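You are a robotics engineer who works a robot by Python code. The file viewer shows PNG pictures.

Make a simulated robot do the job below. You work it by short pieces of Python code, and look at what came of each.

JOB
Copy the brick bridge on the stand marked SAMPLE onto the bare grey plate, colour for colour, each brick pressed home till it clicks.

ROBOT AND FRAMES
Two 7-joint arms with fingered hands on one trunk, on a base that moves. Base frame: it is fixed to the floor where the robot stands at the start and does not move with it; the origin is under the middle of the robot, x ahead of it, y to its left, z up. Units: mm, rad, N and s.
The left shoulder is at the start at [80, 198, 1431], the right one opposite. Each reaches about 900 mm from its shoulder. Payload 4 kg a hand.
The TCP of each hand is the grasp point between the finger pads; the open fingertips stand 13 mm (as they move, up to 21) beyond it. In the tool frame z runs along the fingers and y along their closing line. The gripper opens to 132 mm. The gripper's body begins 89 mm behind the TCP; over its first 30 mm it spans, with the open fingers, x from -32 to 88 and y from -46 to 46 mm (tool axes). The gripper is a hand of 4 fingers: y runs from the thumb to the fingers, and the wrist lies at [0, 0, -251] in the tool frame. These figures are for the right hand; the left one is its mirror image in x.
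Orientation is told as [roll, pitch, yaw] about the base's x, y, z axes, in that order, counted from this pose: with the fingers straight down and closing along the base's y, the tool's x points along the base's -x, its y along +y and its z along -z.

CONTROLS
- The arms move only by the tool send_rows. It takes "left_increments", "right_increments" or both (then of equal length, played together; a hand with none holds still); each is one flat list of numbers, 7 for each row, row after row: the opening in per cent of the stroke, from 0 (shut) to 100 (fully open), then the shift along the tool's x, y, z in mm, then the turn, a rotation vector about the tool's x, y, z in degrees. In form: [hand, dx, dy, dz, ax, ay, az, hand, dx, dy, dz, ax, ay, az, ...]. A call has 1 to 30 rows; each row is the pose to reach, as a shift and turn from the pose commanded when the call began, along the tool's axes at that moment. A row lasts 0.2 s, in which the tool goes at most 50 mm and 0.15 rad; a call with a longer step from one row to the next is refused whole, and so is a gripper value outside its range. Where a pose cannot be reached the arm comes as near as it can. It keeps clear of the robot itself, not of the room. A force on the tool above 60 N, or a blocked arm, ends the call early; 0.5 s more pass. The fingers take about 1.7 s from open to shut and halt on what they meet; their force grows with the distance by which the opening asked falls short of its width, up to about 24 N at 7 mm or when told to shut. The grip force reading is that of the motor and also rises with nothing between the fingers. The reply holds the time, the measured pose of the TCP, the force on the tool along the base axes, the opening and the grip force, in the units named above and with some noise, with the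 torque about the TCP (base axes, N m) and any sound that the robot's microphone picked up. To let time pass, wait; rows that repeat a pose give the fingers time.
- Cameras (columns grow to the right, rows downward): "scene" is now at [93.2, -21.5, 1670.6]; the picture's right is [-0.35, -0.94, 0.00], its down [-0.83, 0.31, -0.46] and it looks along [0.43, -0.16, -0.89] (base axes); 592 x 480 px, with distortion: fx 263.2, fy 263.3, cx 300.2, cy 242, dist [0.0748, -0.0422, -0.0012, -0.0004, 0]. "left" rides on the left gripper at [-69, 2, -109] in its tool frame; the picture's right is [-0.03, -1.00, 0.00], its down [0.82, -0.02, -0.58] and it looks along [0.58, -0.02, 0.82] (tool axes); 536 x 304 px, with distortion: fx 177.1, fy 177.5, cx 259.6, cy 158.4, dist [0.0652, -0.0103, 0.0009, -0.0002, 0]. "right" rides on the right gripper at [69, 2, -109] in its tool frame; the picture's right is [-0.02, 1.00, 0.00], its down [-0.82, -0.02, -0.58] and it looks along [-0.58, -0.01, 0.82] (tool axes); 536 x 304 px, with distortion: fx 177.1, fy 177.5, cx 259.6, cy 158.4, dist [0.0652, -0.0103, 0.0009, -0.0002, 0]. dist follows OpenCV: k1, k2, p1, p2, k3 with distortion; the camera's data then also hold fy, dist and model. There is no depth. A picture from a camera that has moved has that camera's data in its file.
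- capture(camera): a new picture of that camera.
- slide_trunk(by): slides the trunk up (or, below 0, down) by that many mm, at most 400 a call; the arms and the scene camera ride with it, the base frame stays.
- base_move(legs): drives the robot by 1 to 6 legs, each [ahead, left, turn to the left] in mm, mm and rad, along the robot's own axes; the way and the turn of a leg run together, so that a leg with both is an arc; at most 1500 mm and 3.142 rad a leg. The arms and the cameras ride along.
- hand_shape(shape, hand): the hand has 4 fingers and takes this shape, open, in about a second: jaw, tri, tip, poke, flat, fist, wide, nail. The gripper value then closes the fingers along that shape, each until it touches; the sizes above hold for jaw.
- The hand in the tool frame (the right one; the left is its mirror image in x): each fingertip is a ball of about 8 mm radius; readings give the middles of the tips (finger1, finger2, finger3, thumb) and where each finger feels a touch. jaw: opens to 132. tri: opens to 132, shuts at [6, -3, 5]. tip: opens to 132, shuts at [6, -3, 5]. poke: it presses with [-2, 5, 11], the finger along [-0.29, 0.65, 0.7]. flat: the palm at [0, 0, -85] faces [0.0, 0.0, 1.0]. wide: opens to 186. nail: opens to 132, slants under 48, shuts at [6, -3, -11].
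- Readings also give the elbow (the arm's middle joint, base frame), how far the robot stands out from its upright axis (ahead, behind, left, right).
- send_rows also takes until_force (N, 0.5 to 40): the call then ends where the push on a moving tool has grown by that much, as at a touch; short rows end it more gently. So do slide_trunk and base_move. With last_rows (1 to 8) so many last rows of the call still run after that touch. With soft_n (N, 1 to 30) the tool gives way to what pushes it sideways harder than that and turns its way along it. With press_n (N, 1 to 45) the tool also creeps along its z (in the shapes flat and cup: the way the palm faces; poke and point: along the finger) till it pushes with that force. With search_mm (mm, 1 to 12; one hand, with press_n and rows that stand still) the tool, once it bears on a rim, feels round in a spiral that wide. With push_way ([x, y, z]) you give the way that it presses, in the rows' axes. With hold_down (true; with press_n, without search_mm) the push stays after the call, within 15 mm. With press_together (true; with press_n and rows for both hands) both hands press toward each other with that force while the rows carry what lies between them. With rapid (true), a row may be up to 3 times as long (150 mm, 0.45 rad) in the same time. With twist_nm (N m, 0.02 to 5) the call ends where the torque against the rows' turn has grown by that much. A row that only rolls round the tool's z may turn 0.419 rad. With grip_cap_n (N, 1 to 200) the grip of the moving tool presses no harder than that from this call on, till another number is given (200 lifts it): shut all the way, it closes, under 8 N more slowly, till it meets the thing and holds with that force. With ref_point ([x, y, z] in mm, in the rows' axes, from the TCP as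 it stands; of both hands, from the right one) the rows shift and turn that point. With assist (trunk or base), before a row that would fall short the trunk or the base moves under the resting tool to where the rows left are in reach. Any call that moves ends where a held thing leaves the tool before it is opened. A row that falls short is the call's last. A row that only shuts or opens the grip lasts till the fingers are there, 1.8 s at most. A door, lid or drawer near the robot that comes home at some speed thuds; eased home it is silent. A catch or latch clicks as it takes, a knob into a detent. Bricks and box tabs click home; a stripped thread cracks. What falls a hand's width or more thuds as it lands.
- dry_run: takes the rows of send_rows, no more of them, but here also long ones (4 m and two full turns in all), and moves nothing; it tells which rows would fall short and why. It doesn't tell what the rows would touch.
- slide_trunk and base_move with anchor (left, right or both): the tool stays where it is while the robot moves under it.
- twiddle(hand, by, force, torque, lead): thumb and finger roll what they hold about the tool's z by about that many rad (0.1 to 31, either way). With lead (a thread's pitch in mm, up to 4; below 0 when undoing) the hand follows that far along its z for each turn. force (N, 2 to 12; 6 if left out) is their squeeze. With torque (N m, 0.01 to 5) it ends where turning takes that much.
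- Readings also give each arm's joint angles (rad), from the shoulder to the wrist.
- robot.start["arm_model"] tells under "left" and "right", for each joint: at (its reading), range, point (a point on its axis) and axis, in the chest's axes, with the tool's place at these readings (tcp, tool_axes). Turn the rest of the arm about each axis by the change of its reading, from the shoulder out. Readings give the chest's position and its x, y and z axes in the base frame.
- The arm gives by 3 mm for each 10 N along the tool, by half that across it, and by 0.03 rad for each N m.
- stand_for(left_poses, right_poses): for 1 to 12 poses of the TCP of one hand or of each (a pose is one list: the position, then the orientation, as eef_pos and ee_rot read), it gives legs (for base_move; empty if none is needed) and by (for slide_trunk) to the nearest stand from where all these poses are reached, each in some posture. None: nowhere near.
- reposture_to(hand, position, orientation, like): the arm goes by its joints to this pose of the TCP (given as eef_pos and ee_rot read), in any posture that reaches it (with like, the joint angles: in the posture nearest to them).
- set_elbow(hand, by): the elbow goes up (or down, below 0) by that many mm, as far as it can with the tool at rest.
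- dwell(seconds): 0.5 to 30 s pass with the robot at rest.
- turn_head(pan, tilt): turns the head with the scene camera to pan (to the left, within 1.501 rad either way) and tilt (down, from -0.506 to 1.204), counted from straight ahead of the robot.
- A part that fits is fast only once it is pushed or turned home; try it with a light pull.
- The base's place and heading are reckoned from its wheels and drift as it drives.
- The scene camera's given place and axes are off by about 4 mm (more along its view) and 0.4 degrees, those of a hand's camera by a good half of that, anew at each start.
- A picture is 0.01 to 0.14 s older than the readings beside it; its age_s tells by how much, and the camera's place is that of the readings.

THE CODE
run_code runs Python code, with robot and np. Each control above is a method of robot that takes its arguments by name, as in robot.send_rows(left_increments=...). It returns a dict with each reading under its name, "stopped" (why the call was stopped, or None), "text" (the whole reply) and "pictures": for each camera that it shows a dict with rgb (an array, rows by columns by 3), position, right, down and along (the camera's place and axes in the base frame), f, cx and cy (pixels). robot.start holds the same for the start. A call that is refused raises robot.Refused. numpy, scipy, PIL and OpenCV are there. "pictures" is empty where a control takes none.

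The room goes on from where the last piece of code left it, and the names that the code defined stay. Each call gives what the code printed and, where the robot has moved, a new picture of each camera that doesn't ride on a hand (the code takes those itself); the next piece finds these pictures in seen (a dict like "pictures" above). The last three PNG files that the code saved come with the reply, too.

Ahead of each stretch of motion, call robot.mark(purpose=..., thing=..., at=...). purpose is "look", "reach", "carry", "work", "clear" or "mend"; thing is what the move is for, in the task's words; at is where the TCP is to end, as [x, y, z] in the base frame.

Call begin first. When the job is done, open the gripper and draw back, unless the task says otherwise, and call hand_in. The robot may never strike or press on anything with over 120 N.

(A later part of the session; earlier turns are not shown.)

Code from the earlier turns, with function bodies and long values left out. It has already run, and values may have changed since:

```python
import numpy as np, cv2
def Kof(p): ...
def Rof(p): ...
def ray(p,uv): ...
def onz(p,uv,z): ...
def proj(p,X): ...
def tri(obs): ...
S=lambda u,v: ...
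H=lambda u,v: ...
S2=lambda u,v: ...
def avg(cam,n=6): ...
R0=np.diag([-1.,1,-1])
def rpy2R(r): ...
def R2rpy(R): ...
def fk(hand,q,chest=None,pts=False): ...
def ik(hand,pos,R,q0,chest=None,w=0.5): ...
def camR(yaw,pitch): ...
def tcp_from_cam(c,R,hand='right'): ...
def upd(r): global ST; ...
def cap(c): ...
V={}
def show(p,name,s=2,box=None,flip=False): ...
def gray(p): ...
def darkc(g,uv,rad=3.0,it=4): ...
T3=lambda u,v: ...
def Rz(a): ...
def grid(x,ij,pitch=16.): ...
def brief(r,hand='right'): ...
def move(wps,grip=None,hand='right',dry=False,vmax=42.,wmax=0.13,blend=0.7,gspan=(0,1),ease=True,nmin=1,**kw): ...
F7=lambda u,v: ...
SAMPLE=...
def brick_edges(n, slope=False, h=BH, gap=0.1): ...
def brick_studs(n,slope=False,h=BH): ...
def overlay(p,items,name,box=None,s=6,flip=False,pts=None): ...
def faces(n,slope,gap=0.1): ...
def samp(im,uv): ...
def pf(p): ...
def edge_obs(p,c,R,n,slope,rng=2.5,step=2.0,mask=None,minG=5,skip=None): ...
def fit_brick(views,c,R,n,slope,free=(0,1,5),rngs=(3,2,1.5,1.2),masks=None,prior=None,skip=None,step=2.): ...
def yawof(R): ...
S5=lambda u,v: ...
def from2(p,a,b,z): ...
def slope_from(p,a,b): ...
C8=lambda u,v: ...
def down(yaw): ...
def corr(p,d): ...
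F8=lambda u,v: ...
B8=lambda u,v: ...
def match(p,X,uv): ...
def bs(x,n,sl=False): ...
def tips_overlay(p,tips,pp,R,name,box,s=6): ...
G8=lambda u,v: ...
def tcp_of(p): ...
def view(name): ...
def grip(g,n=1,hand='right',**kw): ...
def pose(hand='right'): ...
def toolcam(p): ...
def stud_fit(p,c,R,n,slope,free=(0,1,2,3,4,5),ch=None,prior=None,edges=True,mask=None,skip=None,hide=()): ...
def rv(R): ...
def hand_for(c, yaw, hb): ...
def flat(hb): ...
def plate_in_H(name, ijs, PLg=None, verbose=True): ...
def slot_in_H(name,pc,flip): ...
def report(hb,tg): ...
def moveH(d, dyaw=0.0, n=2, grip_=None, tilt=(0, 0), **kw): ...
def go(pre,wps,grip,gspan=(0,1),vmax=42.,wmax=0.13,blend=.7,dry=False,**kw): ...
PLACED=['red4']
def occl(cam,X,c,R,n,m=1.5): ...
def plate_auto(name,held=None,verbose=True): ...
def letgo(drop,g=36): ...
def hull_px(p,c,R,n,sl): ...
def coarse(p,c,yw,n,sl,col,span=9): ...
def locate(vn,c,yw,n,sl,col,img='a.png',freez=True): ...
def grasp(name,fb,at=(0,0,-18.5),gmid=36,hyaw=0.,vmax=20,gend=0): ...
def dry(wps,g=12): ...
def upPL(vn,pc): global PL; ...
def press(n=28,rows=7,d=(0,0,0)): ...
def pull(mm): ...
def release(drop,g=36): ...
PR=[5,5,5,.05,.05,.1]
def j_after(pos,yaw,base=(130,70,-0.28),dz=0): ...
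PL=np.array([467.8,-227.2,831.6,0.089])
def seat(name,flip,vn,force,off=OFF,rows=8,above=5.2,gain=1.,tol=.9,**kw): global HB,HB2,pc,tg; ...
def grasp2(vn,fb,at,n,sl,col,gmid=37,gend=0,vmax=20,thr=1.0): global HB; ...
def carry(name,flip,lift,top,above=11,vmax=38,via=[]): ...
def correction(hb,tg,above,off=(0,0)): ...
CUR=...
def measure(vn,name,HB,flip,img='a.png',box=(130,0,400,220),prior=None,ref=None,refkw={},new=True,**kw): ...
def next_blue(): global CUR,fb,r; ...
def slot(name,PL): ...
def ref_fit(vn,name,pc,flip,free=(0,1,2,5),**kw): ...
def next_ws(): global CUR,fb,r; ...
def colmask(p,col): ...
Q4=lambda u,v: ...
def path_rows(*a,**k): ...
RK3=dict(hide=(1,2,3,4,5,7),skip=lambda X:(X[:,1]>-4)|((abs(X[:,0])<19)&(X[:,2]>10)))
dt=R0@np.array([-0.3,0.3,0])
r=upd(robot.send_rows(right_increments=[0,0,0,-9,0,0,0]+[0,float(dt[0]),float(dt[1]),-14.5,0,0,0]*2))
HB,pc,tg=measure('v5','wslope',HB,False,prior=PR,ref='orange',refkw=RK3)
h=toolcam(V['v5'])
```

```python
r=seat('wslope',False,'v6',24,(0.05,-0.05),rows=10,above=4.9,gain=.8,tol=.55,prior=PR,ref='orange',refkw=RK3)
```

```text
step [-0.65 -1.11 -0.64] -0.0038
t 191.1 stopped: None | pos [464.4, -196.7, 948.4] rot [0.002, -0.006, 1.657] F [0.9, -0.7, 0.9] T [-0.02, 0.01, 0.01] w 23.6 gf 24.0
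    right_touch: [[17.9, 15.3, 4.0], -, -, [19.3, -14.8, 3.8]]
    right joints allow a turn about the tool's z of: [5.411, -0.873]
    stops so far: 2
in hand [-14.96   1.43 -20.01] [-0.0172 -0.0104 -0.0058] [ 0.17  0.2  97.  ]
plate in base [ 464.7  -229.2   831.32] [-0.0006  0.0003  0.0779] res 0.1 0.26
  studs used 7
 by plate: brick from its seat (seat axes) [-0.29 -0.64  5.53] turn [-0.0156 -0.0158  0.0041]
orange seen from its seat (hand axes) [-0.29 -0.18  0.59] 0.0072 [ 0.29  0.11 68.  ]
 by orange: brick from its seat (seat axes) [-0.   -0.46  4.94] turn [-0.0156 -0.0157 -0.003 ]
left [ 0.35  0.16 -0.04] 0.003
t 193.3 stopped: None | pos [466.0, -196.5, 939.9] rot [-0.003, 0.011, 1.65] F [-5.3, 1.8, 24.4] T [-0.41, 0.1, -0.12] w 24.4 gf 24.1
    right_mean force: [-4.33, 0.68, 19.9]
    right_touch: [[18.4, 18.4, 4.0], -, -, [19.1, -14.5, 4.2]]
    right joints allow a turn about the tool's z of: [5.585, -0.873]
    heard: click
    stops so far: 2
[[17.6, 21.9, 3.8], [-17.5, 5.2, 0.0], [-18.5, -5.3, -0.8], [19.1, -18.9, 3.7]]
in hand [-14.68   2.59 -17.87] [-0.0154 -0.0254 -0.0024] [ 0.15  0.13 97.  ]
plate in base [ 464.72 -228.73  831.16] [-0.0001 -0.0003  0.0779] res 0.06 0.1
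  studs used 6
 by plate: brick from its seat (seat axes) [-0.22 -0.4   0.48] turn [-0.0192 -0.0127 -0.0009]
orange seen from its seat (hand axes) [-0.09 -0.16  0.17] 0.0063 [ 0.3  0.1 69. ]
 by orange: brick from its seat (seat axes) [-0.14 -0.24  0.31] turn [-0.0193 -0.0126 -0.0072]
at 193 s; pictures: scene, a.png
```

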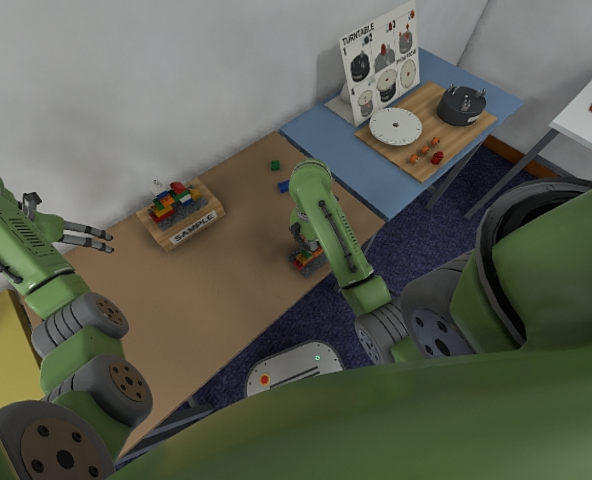

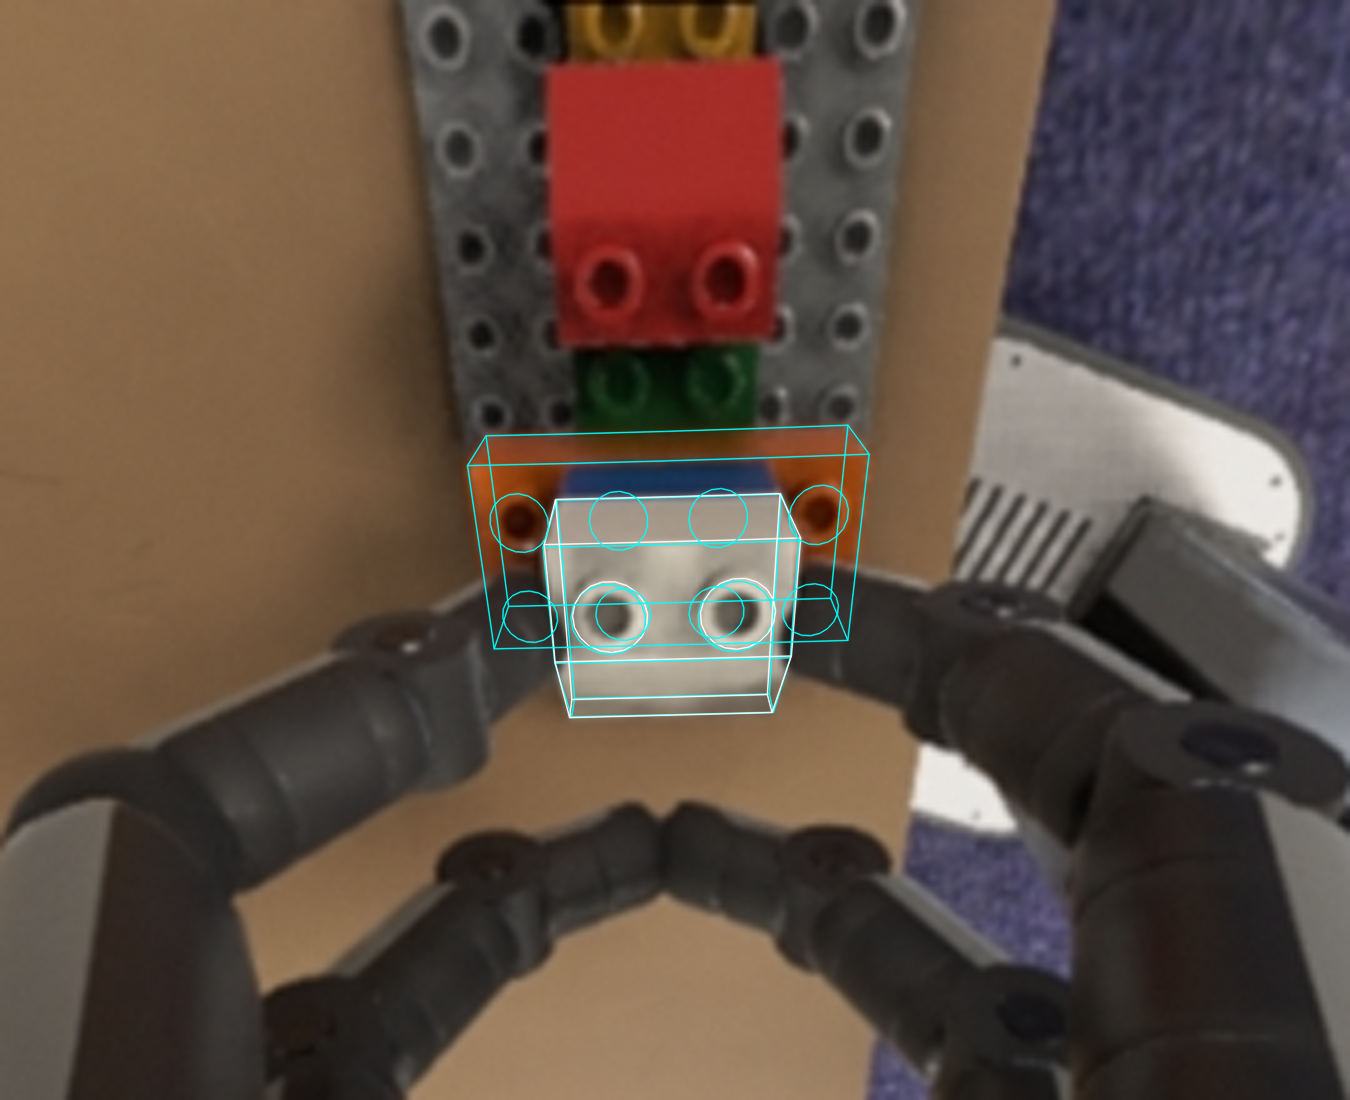

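```python
r=pull(14.6); f=r['right_mean force'][2]
HB2,pc,tg=measure('v7','wslope',HB,False,prior=PR,ref='orange',refkw=RK3,img=None)
```

```text
t 194.3 stopped: None | pos [465.8, -195.7, 943.2] rot [0.002, -0.003, 1.653] F [-0.3, 0.3, -0.8] T [0.06, -0.01, 0.01] w 23.3 gf 23.3
    right_mean force: [-0.29, -0.23, -0.11]
    right_touch: [[18.4, 17.0, 4.7], -, -, [18.7, -15.1, 3.1]]
    right joints allow a turn about the tool's z of: [5.585, -0.873]
    stops so far: 2
in hand [-15.     1.73 -19.65] [-0.0135 -0.0191 -0.0032] [ 0.23  0.19 94.  ]
plate in base [ 464.04 -228.9   832.89] [-0.0007  0.0009  0.0796] res 0.07 0.33
  studs used 8
 by plate: brick from its seat (seat axes) [-0.06 -0.25  0.91] turn [-0.0128 -0.0224  0.0014]
orange seen from its seat (hand axes) [-0.06 -0.07  0.48] 0.0051 [ 0.33  0.11 69.  ]
 by orange: brick from its seat (seat axes) [ 0.   -0.18  0.43] turn [-0.0128 -0.0224 -0.0037]
at 194 s; pictures: scene
```

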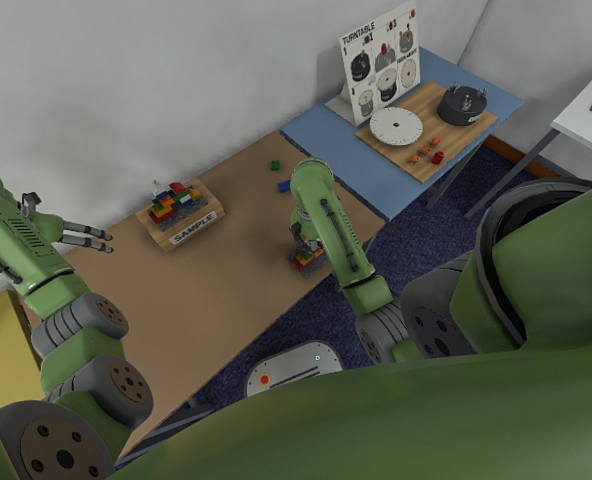

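```python
r=upd(robot.send_rows(right_increments=[0.,0,0,-1.7,0,0,0]*3)); brief(r); f=r['right_mean force'][2]
HB2,pc,tg=measure('v8','wslope',HB,False,prior=PR,ref='orange',refkw=RK3,img=None)
```

```text
t 195.0 stopped: None | pos [464.5, -196.8, 944.5] rot [0.001, -0.007, 1.655] F [0.6, -0.3, -1.4] T [0.01, -0.01, -0.02] w 23.3 gf 23.5
    right_mean force: [-0.32, -0.21, -1.59]
    right_touch: [[17.5, 17.1, 4.0], -, -, [20.4, -14.2, 4.0]]
    right joints allow a turn about the tool's z of: [5.585, -0.873]
    stops so far: 2
in hand [-14.66   1.57 -20.12] [-0.0211 -0.0261 -0.0059] [ 0.18  0.15 98.  ]
plate in base [ 465.17 -226.1   832.61] [ 0.0006 -0.0001  0.0792] res 0.04 0.11
  studs used 6
 by plate: brick from its seat (seat axes) [-1.66 -0.67  0.82] turn [-0.0198 -0.0304 -0.0014]
orange seen from its seat (hand axes) [-0.94 -0.47 -0.  ] 0.001 [ 0.57  0.11 68.  ]
 by orange: brick from its seat (seat axes) [-0.72 -0.2   0.82] turn [-0.0198 -0.0303 -0.0024]
at 195 s; pictures: scene
```

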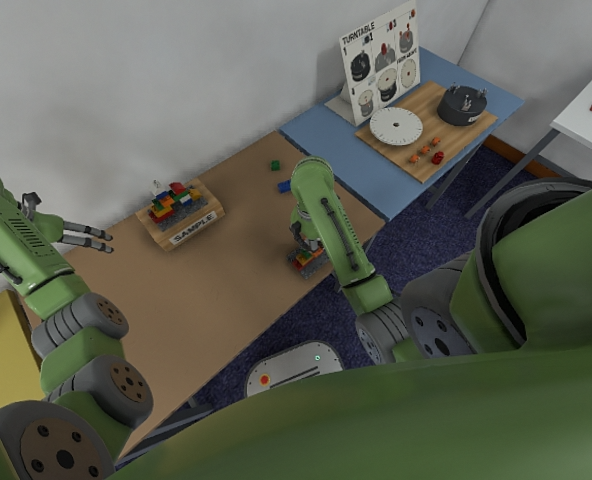

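```python
letgo(1.9,40); PLACED.append('wslope')
p0,Rp=pose(); t=np.array([530,-335,1000.])
robot.mark(purpose='clear',thing='the finished brick bridge',at=t.tolist())
r=go([],[(p0+[4,-2,42],Rp),(t,down(1.78))],100,gspan=(.15,.9),vmax=30); print(r['right_joint angles'],r['right_width'])
view('f1'); pc=plate_auto('f1'); h=toolcam(V['f1'])
show(V['f1'],'a.png',7,(200,90,380,240),flip=True)
overlay(h,[(*slot_in_H(b,pc,False),*slot(b,PL)[2:]) for b in SAMPLE],'b.png',(200,90,380,240),7,True)
sc=cap('scene'); show(sc,'c.png',6,(130,140,380,300))
```

```text
t 196.6 stopped: None | pos [463.8, -196.8, 945.6] rot [0.001, -0.007, 1.655] F [-0.1, -0.5, 0.4] T [0.01, 0.02, 0.02] w 51.9 gf 0.0
    right joints allow a turn about the tool's z of: [5.585, -0.873]
    stops so far: 2
t 198.7 stopped: None | pos [527.4, -332.7, 999.5] rot [0.0, -0.002, 1.784] F [0.0, -0.4, -0.2] T [-0.01, 0.02, -0.03] w 115.4 gf 0.0
    right joints allow a turn about the tool's z of: [5.934, -0.349]
    stops so far: 2
[0.187, -0.204, 1.316, 0.904, 1.15, -2.7, -2.676] 115.4
plate in base [ 466.41 -228.83  832.39] [0.0002 0.0001 0.0699] res 0.03 0.06
  studs used 3
at 199 s; pictures: scene, a.png, b.png, c.png
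```

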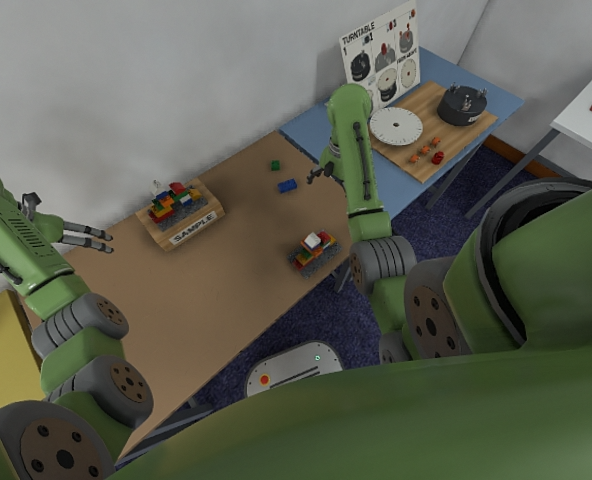

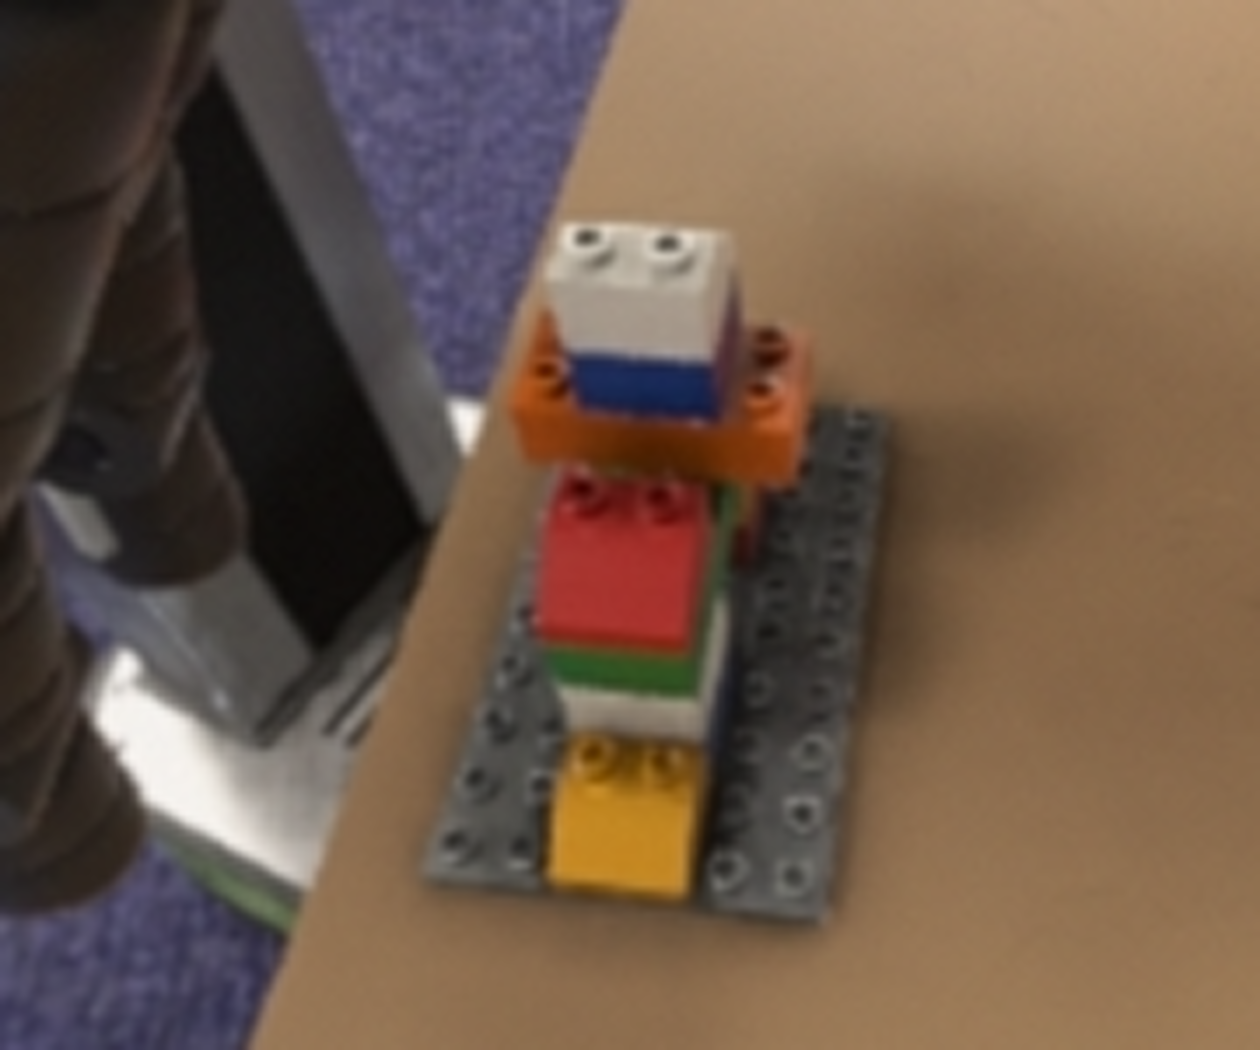

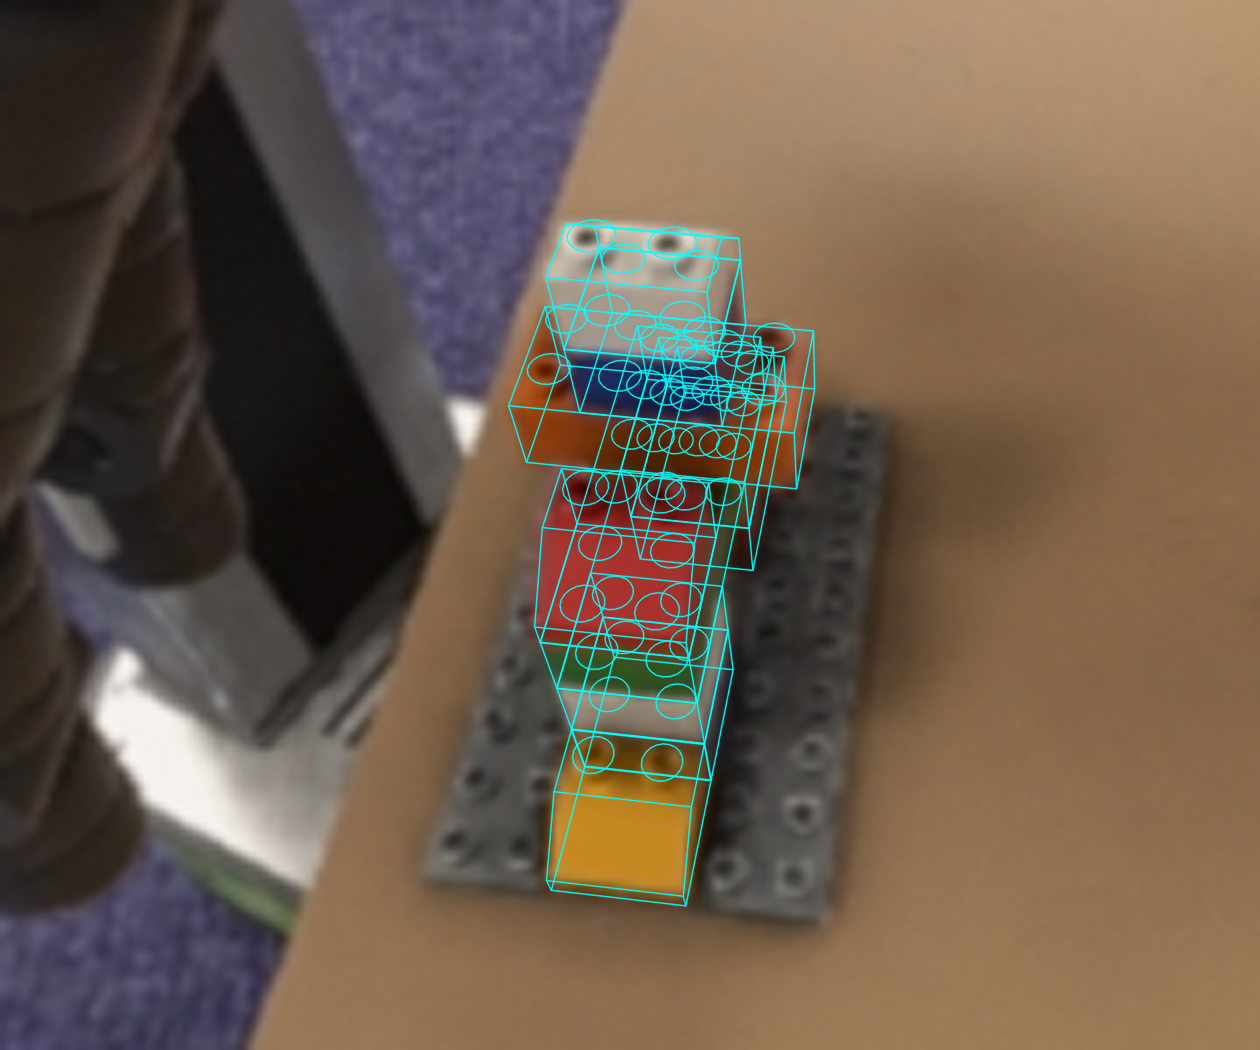

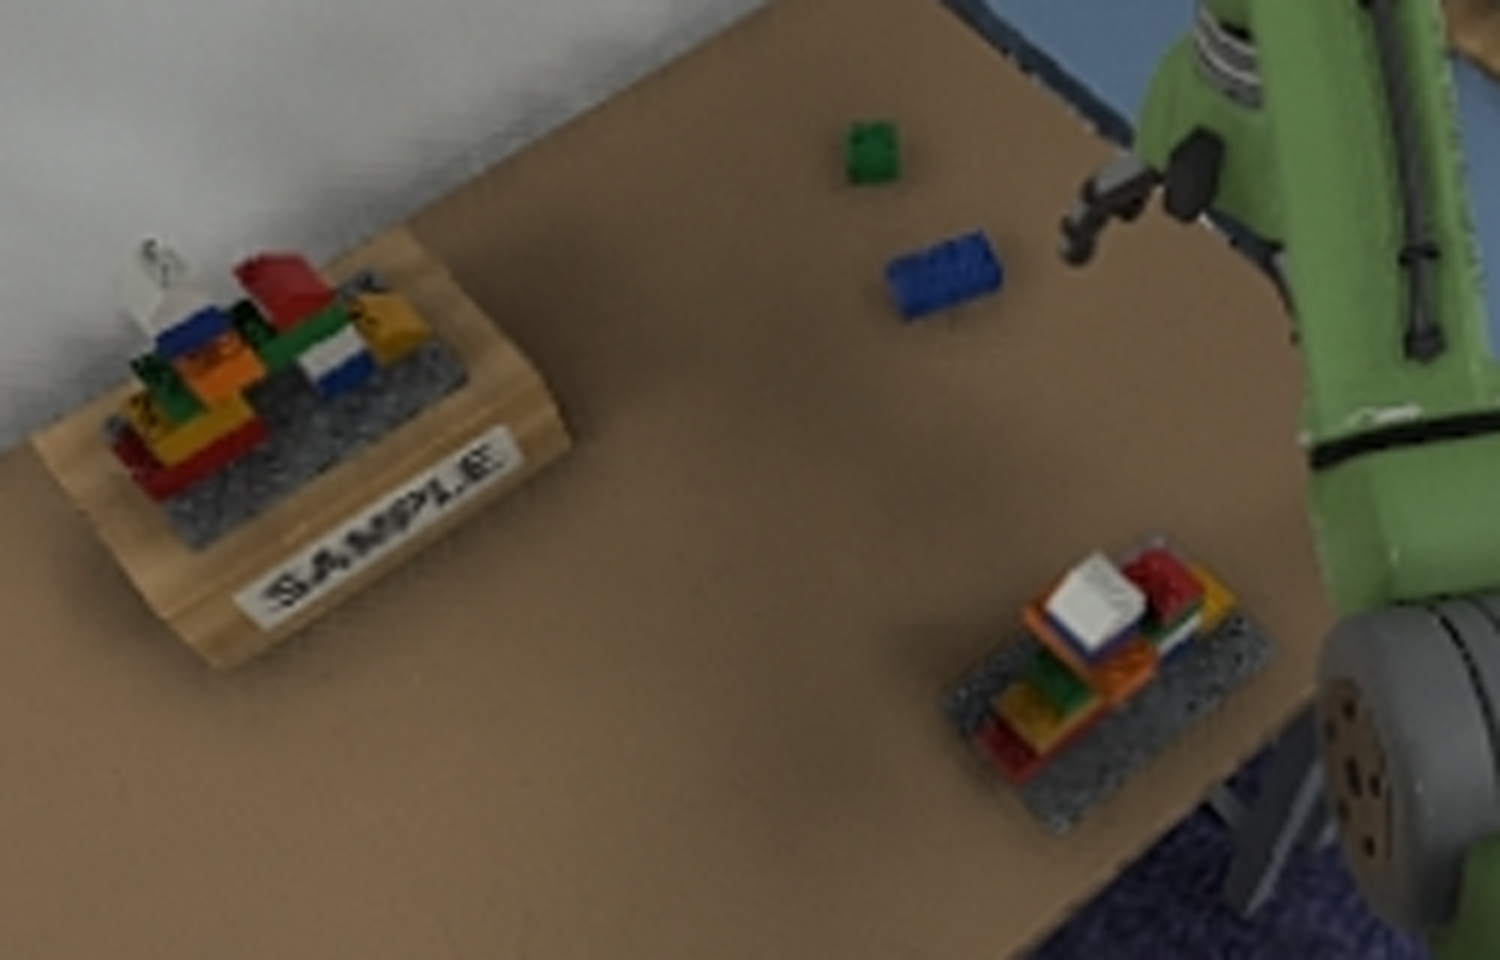

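Request:
hand_in()

```text
Handed in.
```

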